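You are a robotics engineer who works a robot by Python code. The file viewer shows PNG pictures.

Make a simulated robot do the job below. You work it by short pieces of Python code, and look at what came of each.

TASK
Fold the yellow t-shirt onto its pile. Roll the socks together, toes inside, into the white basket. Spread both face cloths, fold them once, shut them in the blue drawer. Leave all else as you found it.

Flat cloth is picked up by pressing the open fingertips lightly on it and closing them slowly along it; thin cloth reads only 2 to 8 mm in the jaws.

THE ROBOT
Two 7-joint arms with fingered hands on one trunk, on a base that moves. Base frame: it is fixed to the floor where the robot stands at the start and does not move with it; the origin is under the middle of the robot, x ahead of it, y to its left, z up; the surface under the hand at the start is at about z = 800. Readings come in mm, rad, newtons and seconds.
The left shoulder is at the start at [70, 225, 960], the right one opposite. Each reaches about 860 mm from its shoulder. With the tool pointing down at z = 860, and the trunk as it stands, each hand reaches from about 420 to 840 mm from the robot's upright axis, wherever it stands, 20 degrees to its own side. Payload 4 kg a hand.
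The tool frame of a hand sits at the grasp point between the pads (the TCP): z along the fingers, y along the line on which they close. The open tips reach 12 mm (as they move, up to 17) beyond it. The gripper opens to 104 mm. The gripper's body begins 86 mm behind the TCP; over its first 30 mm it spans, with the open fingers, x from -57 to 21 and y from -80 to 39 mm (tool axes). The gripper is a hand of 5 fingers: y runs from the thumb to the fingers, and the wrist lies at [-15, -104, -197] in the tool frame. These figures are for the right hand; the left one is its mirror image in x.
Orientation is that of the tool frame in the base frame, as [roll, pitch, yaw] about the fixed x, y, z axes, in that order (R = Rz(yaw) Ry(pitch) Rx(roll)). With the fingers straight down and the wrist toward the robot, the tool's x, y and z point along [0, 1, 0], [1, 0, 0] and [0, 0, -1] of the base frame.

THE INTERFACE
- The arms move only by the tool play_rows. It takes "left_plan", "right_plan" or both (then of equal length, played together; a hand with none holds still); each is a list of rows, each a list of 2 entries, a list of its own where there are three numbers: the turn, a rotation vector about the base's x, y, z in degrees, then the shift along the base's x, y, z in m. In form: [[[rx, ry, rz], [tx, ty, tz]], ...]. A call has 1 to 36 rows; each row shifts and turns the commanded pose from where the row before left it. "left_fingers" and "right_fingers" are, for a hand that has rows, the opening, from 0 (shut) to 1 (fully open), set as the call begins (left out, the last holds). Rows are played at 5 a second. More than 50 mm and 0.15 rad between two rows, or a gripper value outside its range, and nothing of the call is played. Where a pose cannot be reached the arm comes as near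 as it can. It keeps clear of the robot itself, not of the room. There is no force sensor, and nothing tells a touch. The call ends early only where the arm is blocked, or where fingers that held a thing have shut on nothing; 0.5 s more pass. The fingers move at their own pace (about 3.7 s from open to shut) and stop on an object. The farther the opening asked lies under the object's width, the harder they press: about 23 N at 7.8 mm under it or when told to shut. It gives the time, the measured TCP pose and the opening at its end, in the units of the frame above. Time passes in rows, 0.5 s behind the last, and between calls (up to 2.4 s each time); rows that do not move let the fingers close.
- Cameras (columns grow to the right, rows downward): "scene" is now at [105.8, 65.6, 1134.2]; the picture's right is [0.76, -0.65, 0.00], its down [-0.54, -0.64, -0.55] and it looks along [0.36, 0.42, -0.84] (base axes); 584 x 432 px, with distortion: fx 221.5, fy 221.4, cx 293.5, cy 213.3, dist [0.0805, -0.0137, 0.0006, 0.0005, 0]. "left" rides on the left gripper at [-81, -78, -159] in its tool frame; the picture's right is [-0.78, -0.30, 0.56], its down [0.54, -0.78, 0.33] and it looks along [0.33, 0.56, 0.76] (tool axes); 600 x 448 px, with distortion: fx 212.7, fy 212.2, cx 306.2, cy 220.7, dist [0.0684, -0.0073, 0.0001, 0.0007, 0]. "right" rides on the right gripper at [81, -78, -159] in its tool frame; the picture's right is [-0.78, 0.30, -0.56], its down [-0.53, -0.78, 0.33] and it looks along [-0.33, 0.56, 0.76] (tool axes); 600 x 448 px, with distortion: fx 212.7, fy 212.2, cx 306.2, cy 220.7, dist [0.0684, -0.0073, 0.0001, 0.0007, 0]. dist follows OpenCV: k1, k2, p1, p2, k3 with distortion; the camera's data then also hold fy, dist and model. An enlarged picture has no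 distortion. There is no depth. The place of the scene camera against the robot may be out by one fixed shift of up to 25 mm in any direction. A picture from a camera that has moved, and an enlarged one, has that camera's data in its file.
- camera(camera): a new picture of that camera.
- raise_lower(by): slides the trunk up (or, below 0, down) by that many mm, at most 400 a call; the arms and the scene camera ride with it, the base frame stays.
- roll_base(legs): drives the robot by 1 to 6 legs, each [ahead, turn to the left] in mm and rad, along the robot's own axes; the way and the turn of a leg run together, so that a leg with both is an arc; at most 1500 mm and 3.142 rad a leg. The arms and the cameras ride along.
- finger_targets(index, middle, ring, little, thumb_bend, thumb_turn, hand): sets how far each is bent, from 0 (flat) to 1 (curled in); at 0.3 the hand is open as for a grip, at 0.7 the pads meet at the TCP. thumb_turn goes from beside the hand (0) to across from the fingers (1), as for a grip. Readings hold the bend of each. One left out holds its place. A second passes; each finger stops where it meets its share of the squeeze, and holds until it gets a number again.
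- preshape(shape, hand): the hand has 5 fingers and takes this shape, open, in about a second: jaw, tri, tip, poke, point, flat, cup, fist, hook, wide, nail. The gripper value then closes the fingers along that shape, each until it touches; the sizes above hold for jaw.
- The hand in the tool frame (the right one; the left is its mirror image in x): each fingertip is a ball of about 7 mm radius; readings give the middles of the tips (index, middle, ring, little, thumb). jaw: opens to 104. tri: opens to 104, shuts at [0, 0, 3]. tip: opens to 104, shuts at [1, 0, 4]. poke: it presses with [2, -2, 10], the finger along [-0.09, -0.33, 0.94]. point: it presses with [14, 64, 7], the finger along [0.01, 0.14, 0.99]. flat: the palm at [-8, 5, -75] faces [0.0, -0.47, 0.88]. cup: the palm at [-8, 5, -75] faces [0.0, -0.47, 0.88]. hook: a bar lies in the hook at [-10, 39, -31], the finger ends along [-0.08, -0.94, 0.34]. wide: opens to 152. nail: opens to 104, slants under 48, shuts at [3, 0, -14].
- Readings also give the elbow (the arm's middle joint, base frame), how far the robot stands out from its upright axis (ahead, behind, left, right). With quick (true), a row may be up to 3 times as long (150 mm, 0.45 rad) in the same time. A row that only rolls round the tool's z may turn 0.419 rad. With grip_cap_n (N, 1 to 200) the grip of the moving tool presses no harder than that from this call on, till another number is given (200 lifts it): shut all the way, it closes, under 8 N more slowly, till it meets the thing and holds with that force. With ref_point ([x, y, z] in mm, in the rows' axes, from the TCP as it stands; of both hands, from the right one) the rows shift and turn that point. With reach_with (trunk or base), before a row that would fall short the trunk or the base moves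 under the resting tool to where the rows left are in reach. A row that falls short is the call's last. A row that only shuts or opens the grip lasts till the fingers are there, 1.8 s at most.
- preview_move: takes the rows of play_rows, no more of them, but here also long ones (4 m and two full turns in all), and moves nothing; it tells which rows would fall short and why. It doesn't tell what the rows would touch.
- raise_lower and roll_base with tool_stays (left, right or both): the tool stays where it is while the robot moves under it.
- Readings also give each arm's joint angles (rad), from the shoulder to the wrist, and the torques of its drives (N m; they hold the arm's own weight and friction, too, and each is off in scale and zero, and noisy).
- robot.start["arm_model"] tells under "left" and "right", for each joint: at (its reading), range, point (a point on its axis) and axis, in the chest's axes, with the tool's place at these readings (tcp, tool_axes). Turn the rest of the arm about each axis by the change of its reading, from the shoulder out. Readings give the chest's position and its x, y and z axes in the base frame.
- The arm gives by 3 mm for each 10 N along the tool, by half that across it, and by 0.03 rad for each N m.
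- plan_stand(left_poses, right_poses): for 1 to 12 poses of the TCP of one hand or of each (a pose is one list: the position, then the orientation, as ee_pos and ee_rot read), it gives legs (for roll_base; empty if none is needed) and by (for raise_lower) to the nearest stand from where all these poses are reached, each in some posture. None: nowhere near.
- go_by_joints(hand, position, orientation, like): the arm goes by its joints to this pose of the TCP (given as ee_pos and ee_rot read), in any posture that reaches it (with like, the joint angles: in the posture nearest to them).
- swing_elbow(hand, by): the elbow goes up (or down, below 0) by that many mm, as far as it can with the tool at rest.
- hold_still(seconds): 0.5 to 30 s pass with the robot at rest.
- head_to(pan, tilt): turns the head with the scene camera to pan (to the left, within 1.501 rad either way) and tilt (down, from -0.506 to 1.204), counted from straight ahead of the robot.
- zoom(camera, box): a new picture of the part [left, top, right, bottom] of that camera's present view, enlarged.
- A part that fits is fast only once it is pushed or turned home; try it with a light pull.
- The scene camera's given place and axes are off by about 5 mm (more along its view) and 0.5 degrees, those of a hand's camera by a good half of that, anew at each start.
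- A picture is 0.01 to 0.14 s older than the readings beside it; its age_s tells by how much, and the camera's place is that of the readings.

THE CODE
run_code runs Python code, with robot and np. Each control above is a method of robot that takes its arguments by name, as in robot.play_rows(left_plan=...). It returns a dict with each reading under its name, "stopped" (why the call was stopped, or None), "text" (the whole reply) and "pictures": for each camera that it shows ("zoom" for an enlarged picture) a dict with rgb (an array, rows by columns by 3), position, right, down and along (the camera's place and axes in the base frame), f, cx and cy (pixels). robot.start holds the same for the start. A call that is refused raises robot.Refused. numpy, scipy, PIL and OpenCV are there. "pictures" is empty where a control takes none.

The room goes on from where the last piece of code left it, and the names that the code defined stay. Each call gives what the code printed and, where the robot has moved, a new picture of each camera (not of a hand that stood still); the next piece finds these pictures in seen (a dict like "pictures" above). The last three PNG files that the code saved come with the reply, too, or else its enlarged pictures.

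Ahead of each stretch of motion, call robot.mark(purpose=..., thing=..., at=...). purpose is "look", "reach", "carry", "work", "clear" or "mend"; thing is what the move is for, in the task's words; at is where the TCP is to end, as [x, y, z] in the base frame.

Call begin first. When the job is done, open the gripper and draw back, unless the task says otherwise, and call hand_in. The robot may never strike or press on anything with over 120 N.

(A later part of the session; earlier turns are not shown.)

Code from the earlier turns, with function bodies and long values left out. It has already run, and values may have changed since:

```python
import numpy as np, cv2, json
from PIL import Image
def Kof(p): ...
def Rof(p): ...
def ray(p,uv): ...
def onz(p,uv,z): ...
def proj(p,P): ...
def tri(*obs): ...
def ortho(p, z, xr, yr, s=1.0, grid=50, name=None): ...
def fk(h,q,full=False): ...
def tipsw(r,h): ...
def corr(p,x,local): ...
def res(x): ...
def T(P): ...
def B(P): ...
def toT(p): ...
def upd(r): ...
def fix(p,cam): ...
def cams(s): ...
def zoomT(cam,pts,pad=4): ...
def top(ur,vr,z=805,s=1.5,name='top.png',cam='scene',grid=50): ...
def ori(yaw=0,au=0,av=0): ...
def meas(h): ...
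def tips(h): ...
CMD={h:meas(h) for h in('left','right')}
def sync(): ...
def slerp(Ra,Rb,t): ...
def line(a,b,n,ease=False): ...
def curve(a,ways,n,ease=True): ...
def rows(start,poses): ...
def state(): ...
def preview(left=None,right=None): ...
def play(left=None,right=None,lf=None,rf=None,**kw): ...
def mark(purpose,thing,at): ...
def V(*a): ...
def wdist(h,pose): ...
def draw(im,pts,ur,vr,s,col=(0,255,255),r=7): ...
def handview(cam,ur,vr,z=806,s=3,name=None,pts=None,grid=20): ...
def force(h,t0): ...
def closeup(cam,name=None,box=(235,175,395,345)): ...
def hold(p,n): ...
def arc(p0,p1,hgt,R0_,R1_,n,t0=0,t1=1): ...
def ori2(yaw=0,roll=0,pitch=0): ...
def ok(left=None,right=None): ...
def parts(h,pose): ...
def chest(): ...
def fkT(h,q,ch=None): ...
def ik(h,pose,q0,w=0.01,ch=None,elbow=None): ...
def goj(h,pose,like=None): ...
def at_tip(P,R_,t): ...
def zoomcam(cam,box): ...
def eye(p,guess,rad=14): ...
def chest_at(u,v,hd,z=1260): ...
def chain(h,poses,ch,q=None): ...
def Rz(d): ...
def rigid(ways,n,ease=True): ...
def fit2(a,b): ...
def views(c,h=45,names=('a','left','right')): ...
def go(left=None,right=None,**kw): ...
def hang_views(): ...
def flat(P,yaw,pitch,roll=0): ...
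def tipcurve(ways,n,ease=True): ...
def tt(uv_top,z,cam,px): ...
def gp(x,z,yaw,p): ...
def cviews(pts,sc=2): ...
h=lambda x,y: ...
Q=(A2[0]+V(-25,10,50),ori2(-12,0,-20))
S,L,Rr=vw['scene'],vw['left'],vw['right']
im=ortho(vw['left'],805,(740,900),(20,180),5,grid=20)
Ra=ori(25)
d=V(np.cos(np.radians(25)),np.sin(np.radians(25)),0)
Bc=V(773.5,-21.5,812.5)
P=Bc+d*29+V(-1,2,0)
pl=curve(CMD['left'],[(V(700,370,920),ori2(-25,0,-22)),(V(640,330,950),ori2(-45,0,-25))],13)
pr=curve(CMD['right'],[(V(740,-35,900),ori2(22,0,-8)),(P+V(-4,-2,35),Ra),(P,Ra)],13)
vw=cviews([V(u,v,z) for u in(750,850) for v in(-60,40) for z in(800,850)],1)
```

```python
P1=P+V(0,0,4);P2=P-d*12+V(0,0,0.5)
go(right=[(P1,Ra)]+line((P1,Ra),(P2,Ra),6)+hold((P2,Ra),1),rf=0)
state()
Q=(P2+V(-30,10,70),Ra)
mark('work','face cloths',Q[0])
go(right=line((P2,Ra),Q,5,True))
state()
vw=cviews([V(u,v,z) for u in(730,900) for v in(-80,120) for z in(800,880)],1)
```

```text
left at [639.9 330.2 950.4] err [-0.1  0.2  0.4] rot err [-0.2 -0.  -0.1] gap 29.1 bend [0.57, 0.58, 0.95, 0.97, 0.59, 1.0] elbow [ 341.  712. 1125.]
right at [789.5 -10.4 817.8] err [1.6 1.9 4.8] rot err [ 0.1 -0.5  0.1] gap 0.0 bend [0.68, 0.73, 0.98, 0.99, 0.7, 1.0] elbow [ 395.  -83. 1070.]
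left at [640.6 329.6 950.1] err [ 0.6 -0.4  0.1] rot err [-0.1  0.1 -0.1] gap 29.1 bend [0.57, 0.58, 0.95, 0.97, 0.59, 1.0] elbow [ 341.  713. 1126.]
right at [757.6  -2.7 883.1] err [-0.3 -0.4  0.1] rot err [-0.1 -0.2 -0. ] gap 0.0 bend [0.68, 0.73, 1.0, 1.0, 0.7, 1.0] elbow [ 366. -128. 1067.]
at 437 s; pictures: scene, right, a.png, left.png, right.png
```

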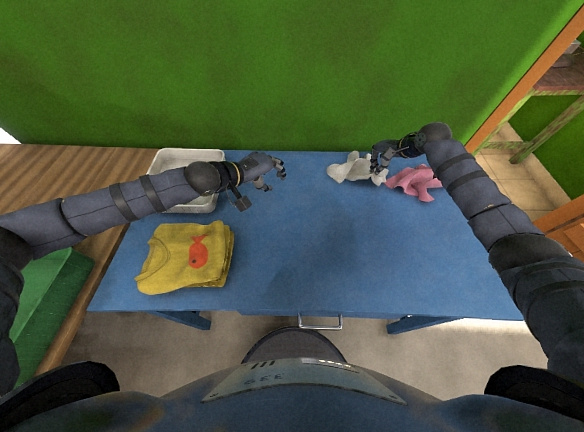

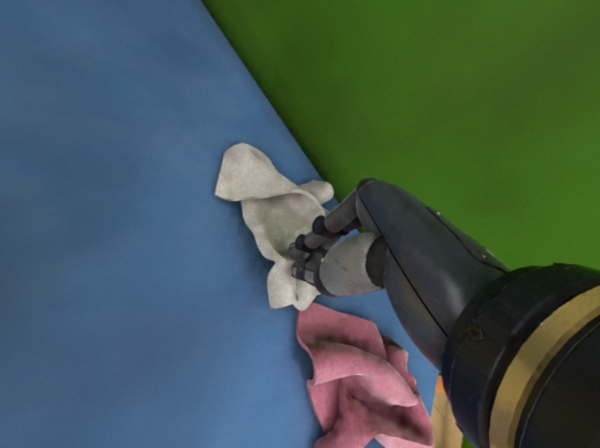

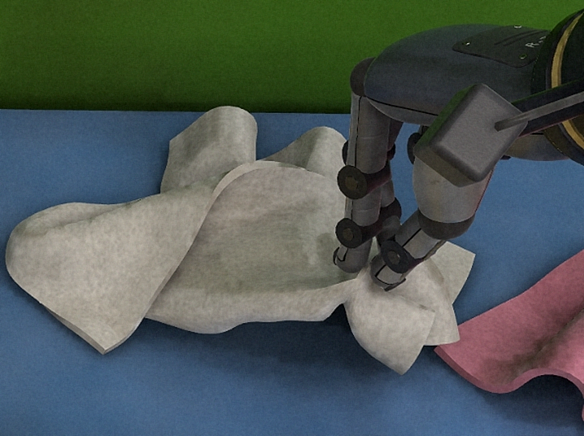

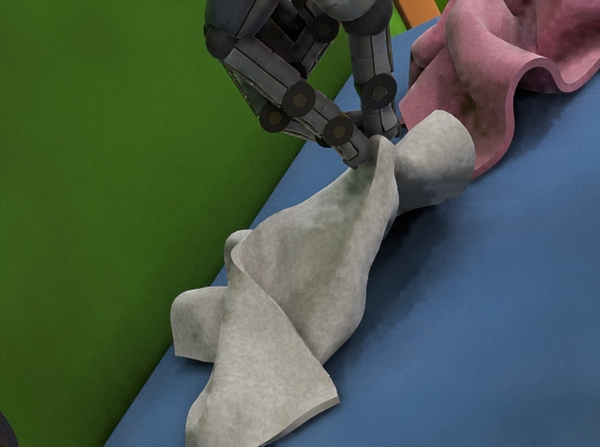

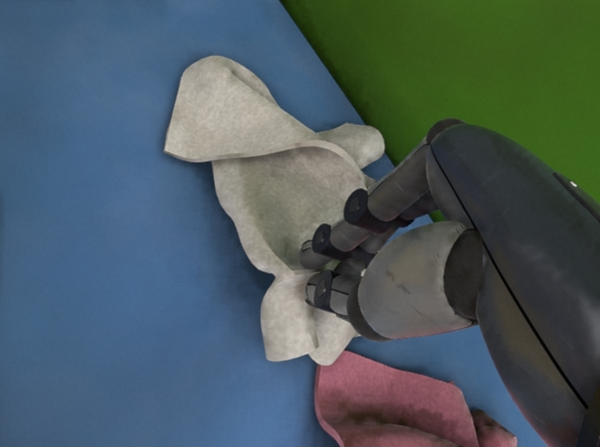

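```python
Q=(V(600,150,1150),ori2(35,0,-15))
mark('work','face cloths',Q[0])
pr=curve(CMD['right'],[(V(700,50,1030),ori2(28,0,-5)),Q],14)
pl=curve(CMD['left'],[(V(530,370,960),ori2(-60,0,-30))],14)
go(left=pl,right=pr)
state()
vw=cviews([V(u,v,z) for u in(520,700) for v in(40,260) for z in(800,1160)],2)
```

```text
left at [529.9 369.6 960.2] err [-0.1 -0.4  0.2] rot err [-0.3  0.2  0. ] gap 29.1 bend [0.57, 0.58, 0.95, 0.97, 0.59, 1.0] elbow [ 291.  775. 1209.]
right at [ 600.1  150.1 1150.3] err [0.1 0.1 0.3] rot err [-0.2  0.2 -0. ] gap 0.0 bend [0.67, 0.73, 1.0, 1.0, 0.7, 1.0] elbow [ 377. -154. 1107.]
at 442 s; pictures: scene, right, left, a.png, left.png, right.png
```

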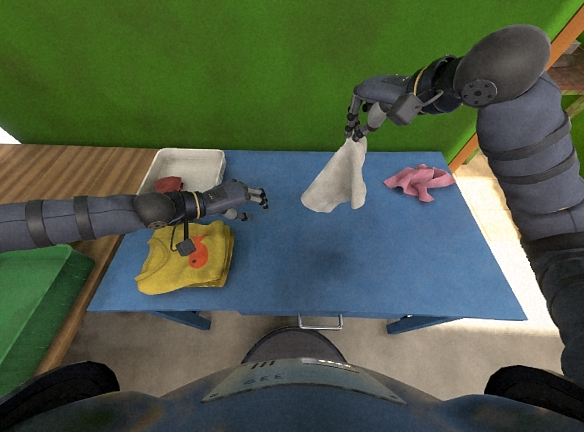

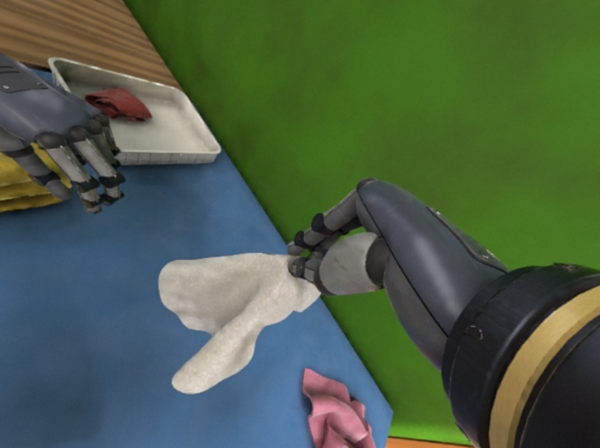

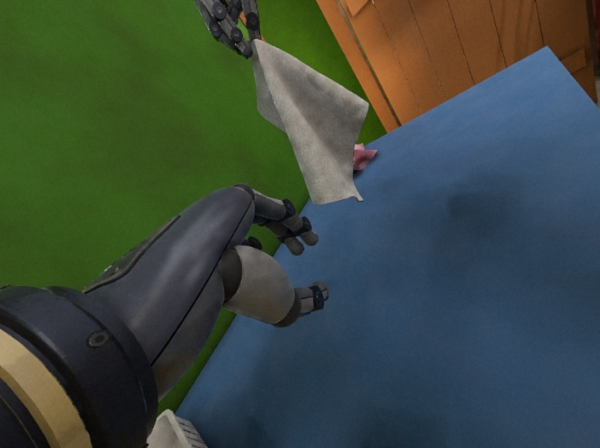

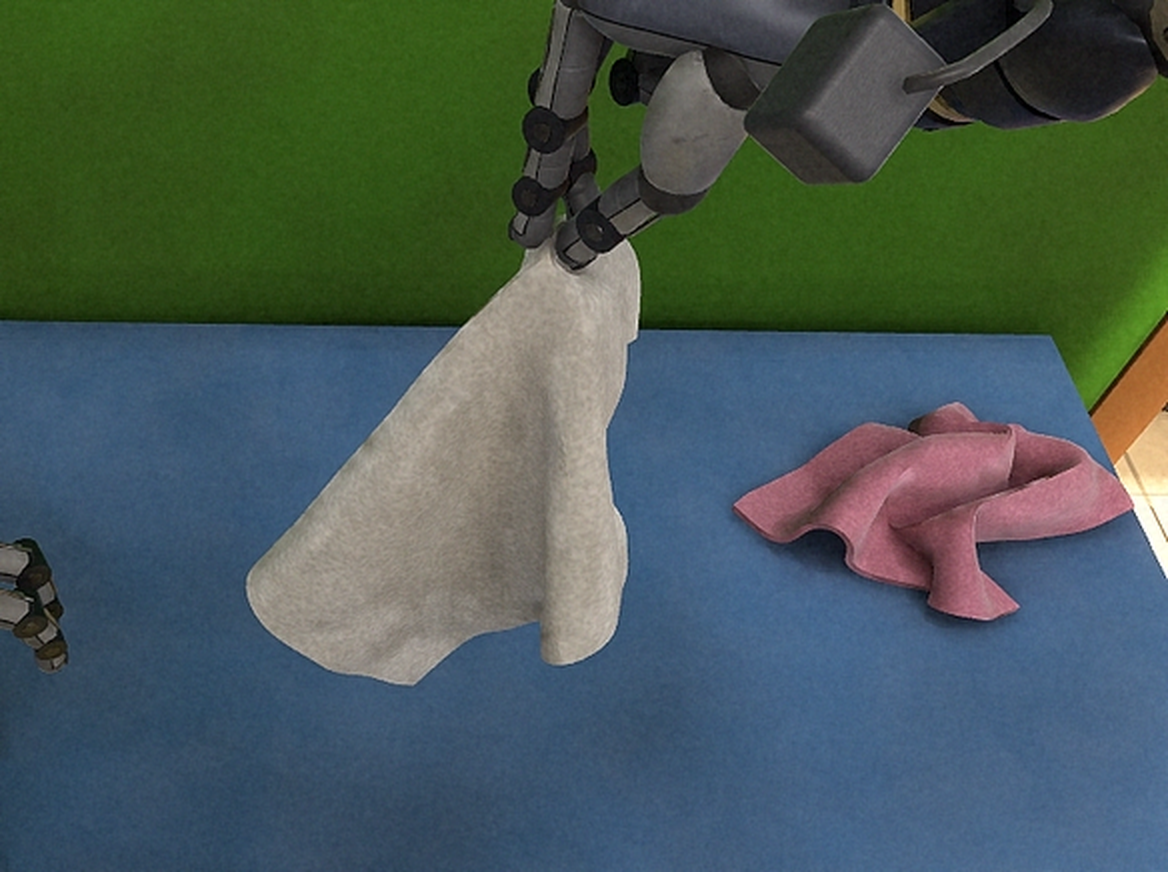

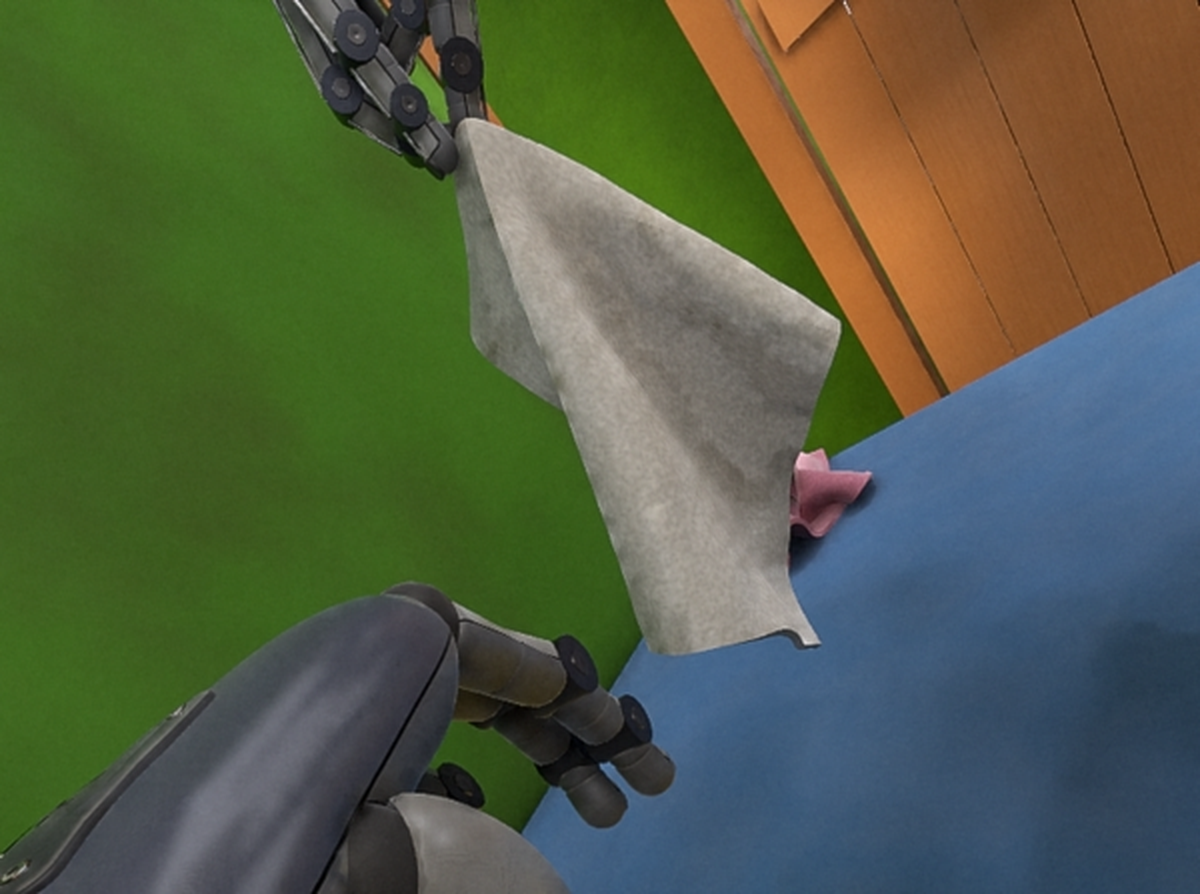

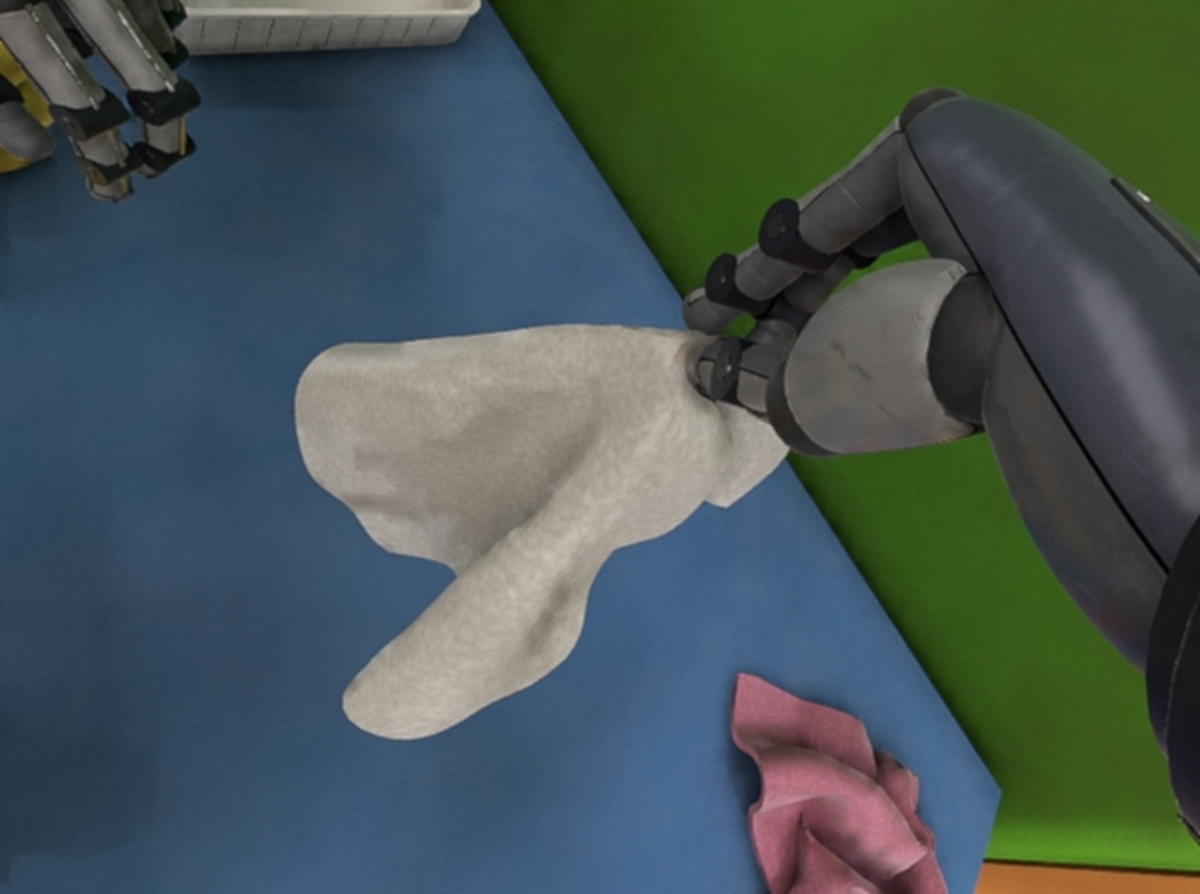

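```python
S,L,Rr=vw['scene'],vw['left'],vw['right']
print('A',tri((S,h(415,685)),(L,h(818,645)),(Rr,h(388,550))))
print('left ridge',tri((S,h(250,580)),(L,h(655,650)),(Rr,h(310,365))))
print('near ridge',tri((S,h(552,660)),(L,h(838,325)),(Rr,h(348,710))))
print('B',tri((S,h(636,338)),(Rr,h(725,505))))
print('D?',tri((S,h(625,530)),(Rr,h(575,648))))
print('valley',tri((S,h(540,622)),(L,h(792,480)),(Rr,h(455,570))))
print('skirt',ray(L,h(475,345)),np.round(L['position']))
```

```text
A (array([587.2, 163.5, 870.1]), [5.1, 5.0, 2.4])
left ridge (array([580.7, 254.6, 953.6]), [4.0, 10.4, 13.7])
near ridge (array([515.5, 124.3, 997.1]), [4.4, 1.4, 3.7])
B (array([ 625.6,   98.7, 1073.1]), [2.6, 2.6])
D? (array([594. ,  82.3, 984.5]), [0.4, 0.4])
valley (array([573.9, 125.8, 948.5]), [10.7, 1.7, 12.0])
skirt [[ 0.66620411 -0.74068345  0.08694888]] [ 386.  454. 1059.]
at 442 s; pictures: none, as the robot has not moved
```

```python
Rh=ori2(32,0,-15)
mark('work','face cloths',V(640,205,960))
pl=curve(CMD['left'],[(V(560,520,1000),ori2(-60,0,-20))],8)
pr=curve(CMD['right'],[(V(525,295,1105),Rh)],8)
pr2=curve(pr[-1],[(V(545,280,1070),Rh),(V(600,236,1010),Rh),(V(645,200,960),Rh)],10)
print(ok(pl,pr),ok(right=pr+pr2))
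go(left=pl,right=pr)
go(right=pr2)
state()
vw=cviews([V(u,v,z) for u in(480,720) for v in(90,360) for z in(800,900)],1)
```

```text
['every row is in reach'] ['every row is in reach']
left at [ 559.8  519.8 1000.4] err [-0.2 -0.2  0.4] rot err [-0.1  0.1  0. ] gap 29.1 bend [0.57, 0.58, 0.95, 0.97, 0.59, 1.0] elbow [ 249.  794. 1302.]
right at [645.3 200.  960.1] err [ 0.3 -0.   0.1] rot err [-0.  -0.1 -0. ] gap 0.0 bend [0.67, 0.73, 1.0, 1.0, 0.7, 1.0] elbow [ 344. -135. 1050.]
at 447 s; pictures: scene, right, left, a.png, left.png, right.png
```

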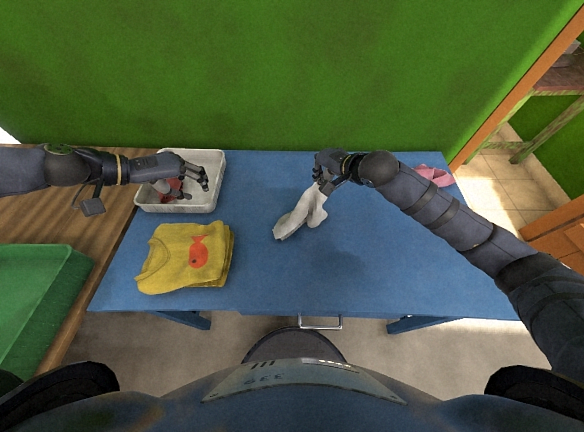

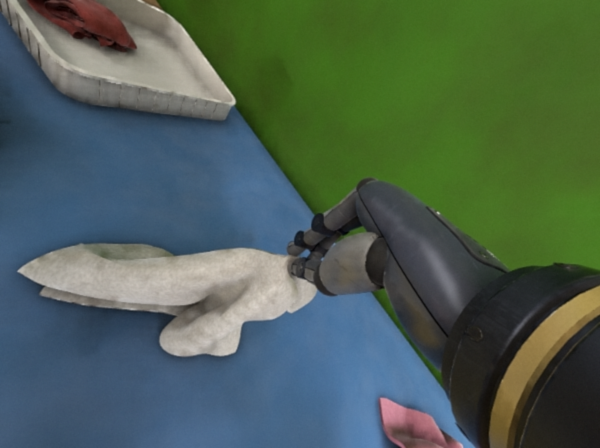

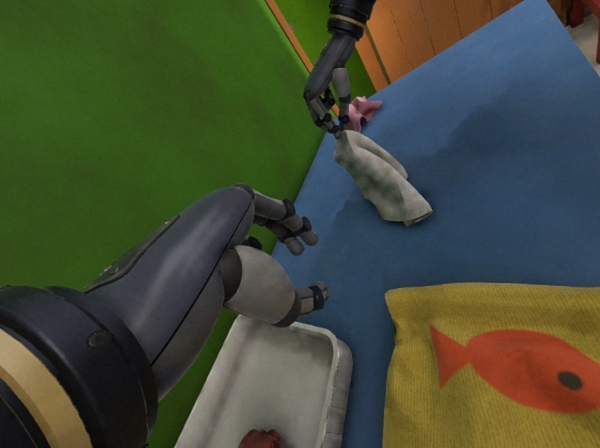

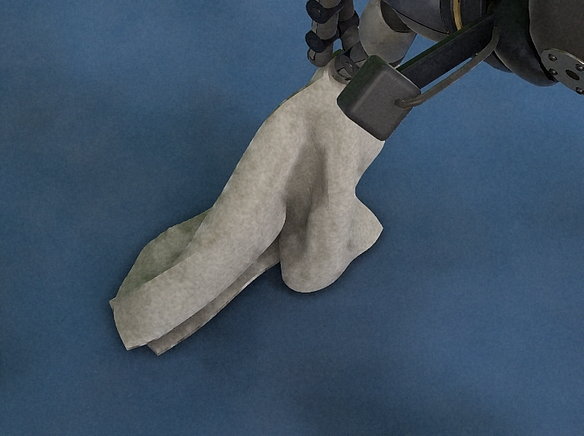

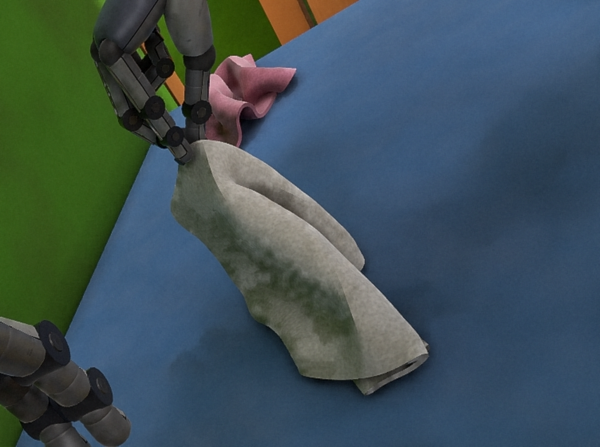

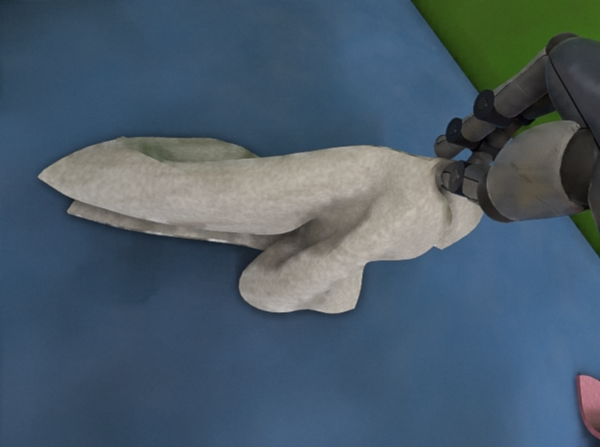

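```python
Rh=ori2(32,28,0)
mark('work','face cloths',V(696,160,825))
pr=curve(CMD['right'],[(V(690,165,895),Rh),(V(694,162,826),Rh)],10)
go(right=pr)
mark('clear','face cloths',V(640,40,930))
go(right=hold(CMD['right'],2)+curve(CMD['right'],[(V(692,160,860),ori2(32,20,0)),(V(670,100,930),ori2(35,5,-10)),(V(600,10,945),ori2(45,0,-20))],12),rf=0.28)
state()
vw=cviews([V(u,v,z) for u in(470,790) for v in(60,380) for z in(800,850)],2)
top((440,820),(20,440),z=805,s=2.6,name='a.png',grid=20)
```

```text
left at [ 559.7  519.7 1000.4] err [-0.3 -0.3  0.4] rot err [-0.1  0.1  0. ] gap 29.1 bend [0.57, 0.58, 0.95, 0.97, 0.59, 1.0] elbow [ 249.  794. 1303.]
right at [600.3   9.3 944.9] err [ 0.3 -0.7 -0.1] rot err [ 0.1 -0.1  0.2] gap 28.3 bend [0.58, 0.59, 0.95, 0.96, 0.59, 1.0] elbow [ 231. -270. 1160.]
at 454 s; pictures: scene, right, left.png, right.png, a.png
```

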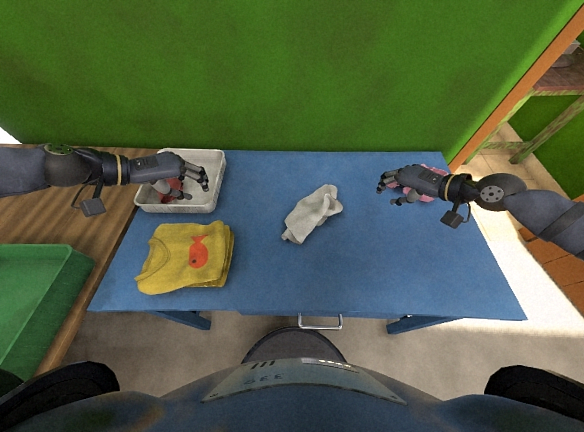

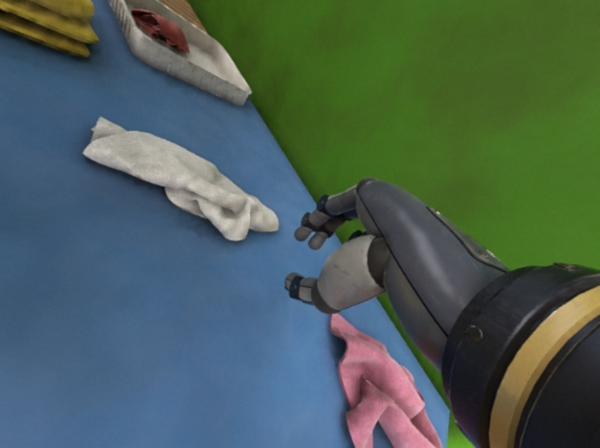

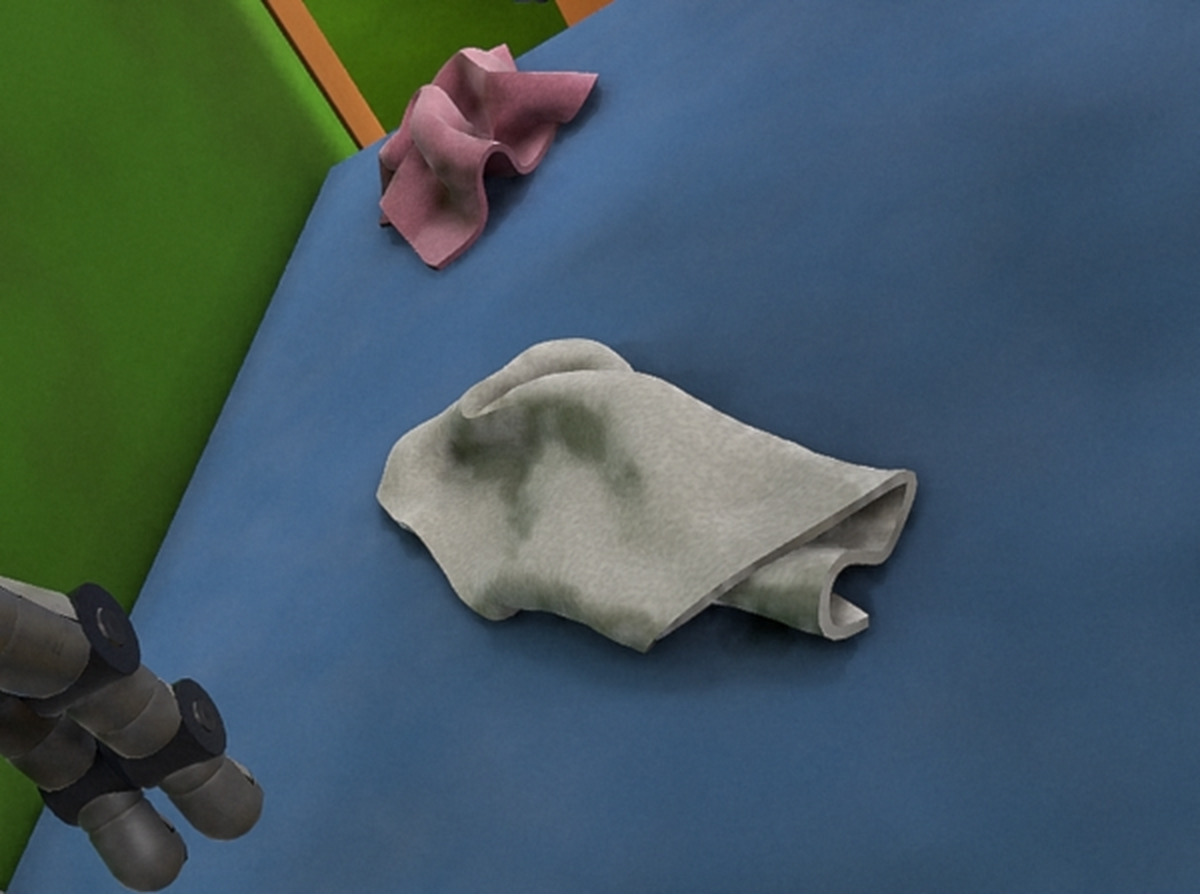

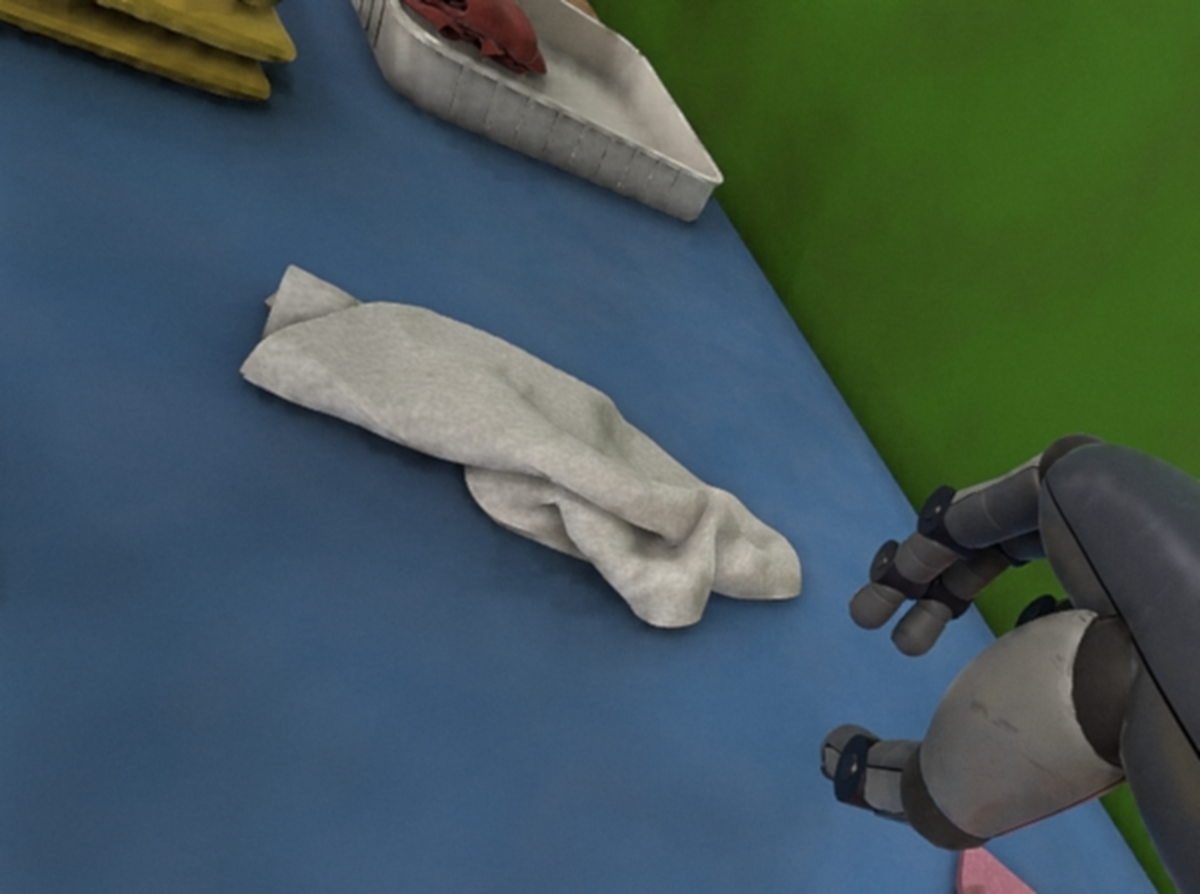

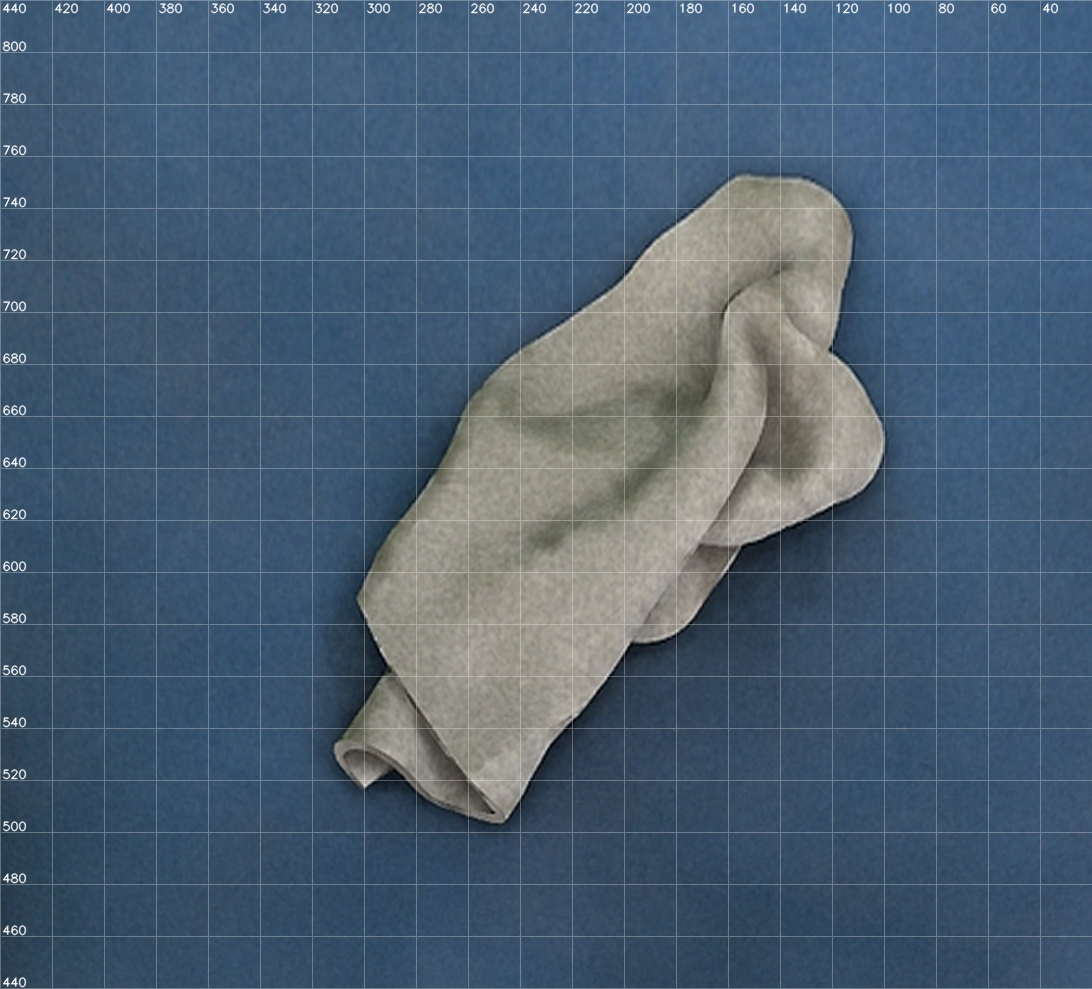

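```python
vw=cviews([V(u,v,z) for u in(660,770) for v in(95,210) for z in(800,840)],2)
```

```text
at 454 s; pictures: a.png, left.png, right.png
```

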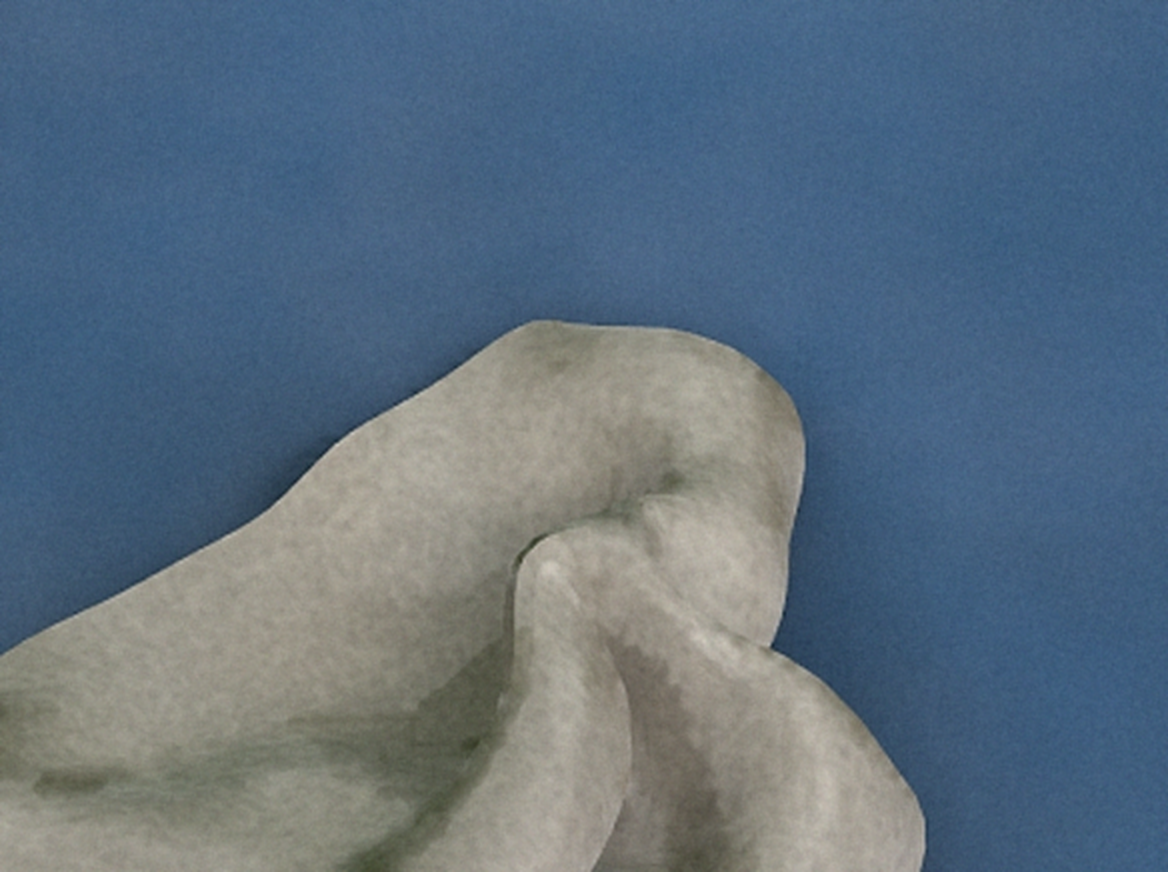

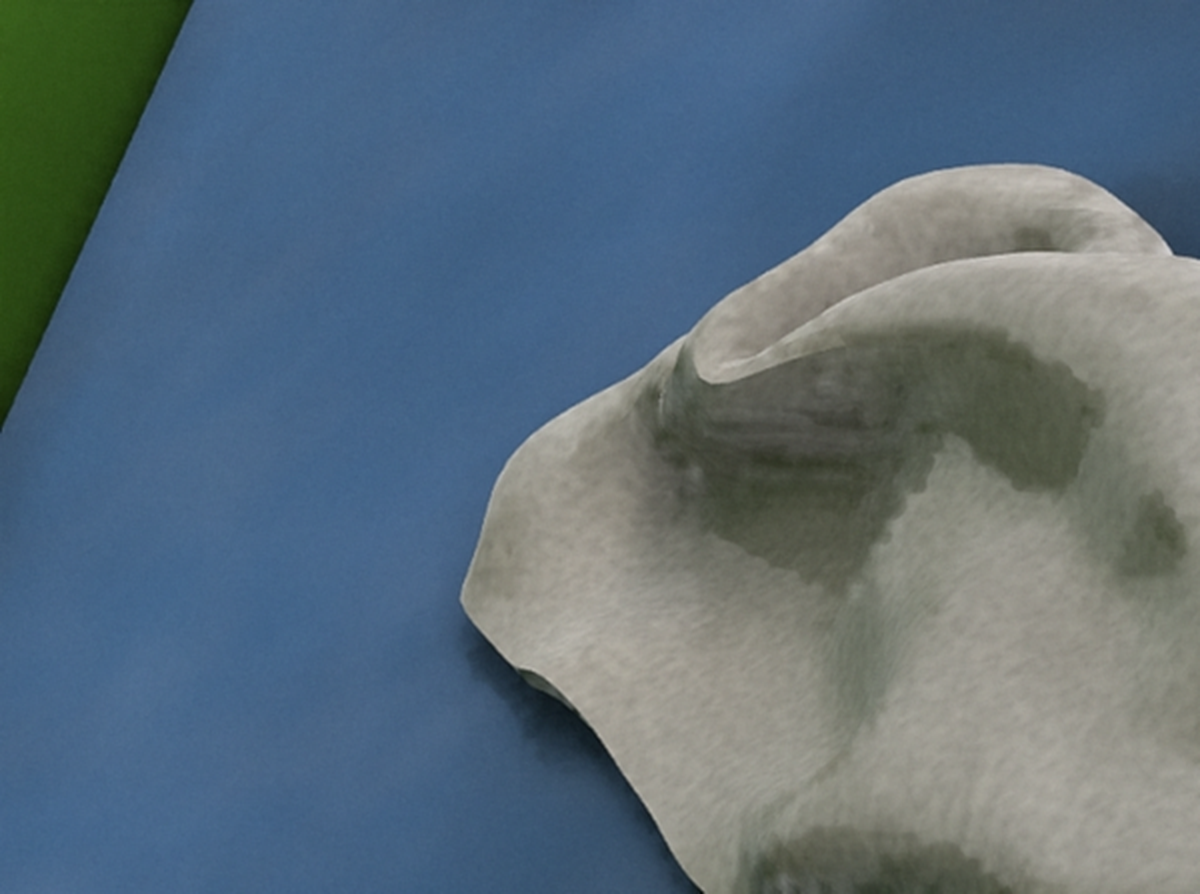

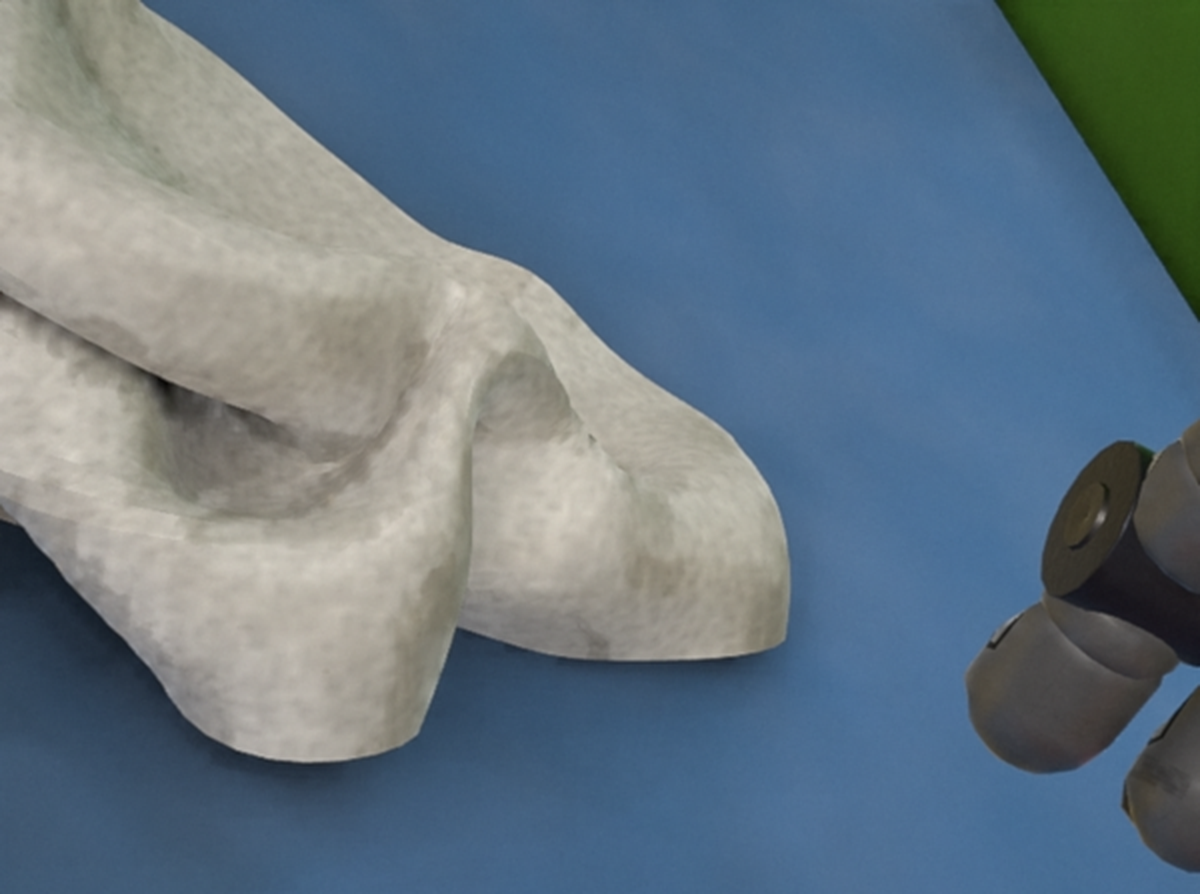

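```python
S,L,Rr=vw['scene'],vw['left'],vw['right']
print(onz(Rr,h(785,645),801).round(),tri((S,h(540,322)),(L,h(462,600))))
Ql=(V(590,300,880),ori2(-38,0,0));Qr=(V(715,130,885),ori2(90,10,0))
mark('reach','face cloths',Ql[0])
pl=curve(CMD['left'],[(V(580,390,940),ori2(-48,0,-10)),Ql],11);pr=curve(CMD['right'],[Qr],11)
go(left=pl,right=pr,lf=0.24,rf=0.28)
state()
vw=cviews([V(u,v,z) for u in(530,660) for v in(230,330) for z in(800,835)],2)
pB=zoomT('right',[V(u,v,z) for u in(680,770) for v in(95,190) for z in(800,835)]);Image.fromarray(pB['rgb']).resize((1200,896),Image.LANCZOS).save('a.png')
```

```text
[748. 120. 801.] (array([755.1, 154.1, 803.1]), [1.2, 1.2])
left at [590.  299.8 880.4] err [-0.  -0.2  0.4] rot err [-0.  -0.   0.2] gap 25.5 bend [0.61, 0.61, 0.95, 0.97, 0.6, 1.0] elbow [ 458.  580. 1305.]
right at [715.5 129.9 884.9] err [ 0.5 -0.1 -0.1] rot err [ 0.   0.1 -0. ] gap 28.3 bend [0.58, 0.59, 0.95, 0.96, 0.59, 1.0] elbow [ 413. -101. 1110.]
at 457 s; pictures: scene, right, left, left.png, right.png, a.png
```

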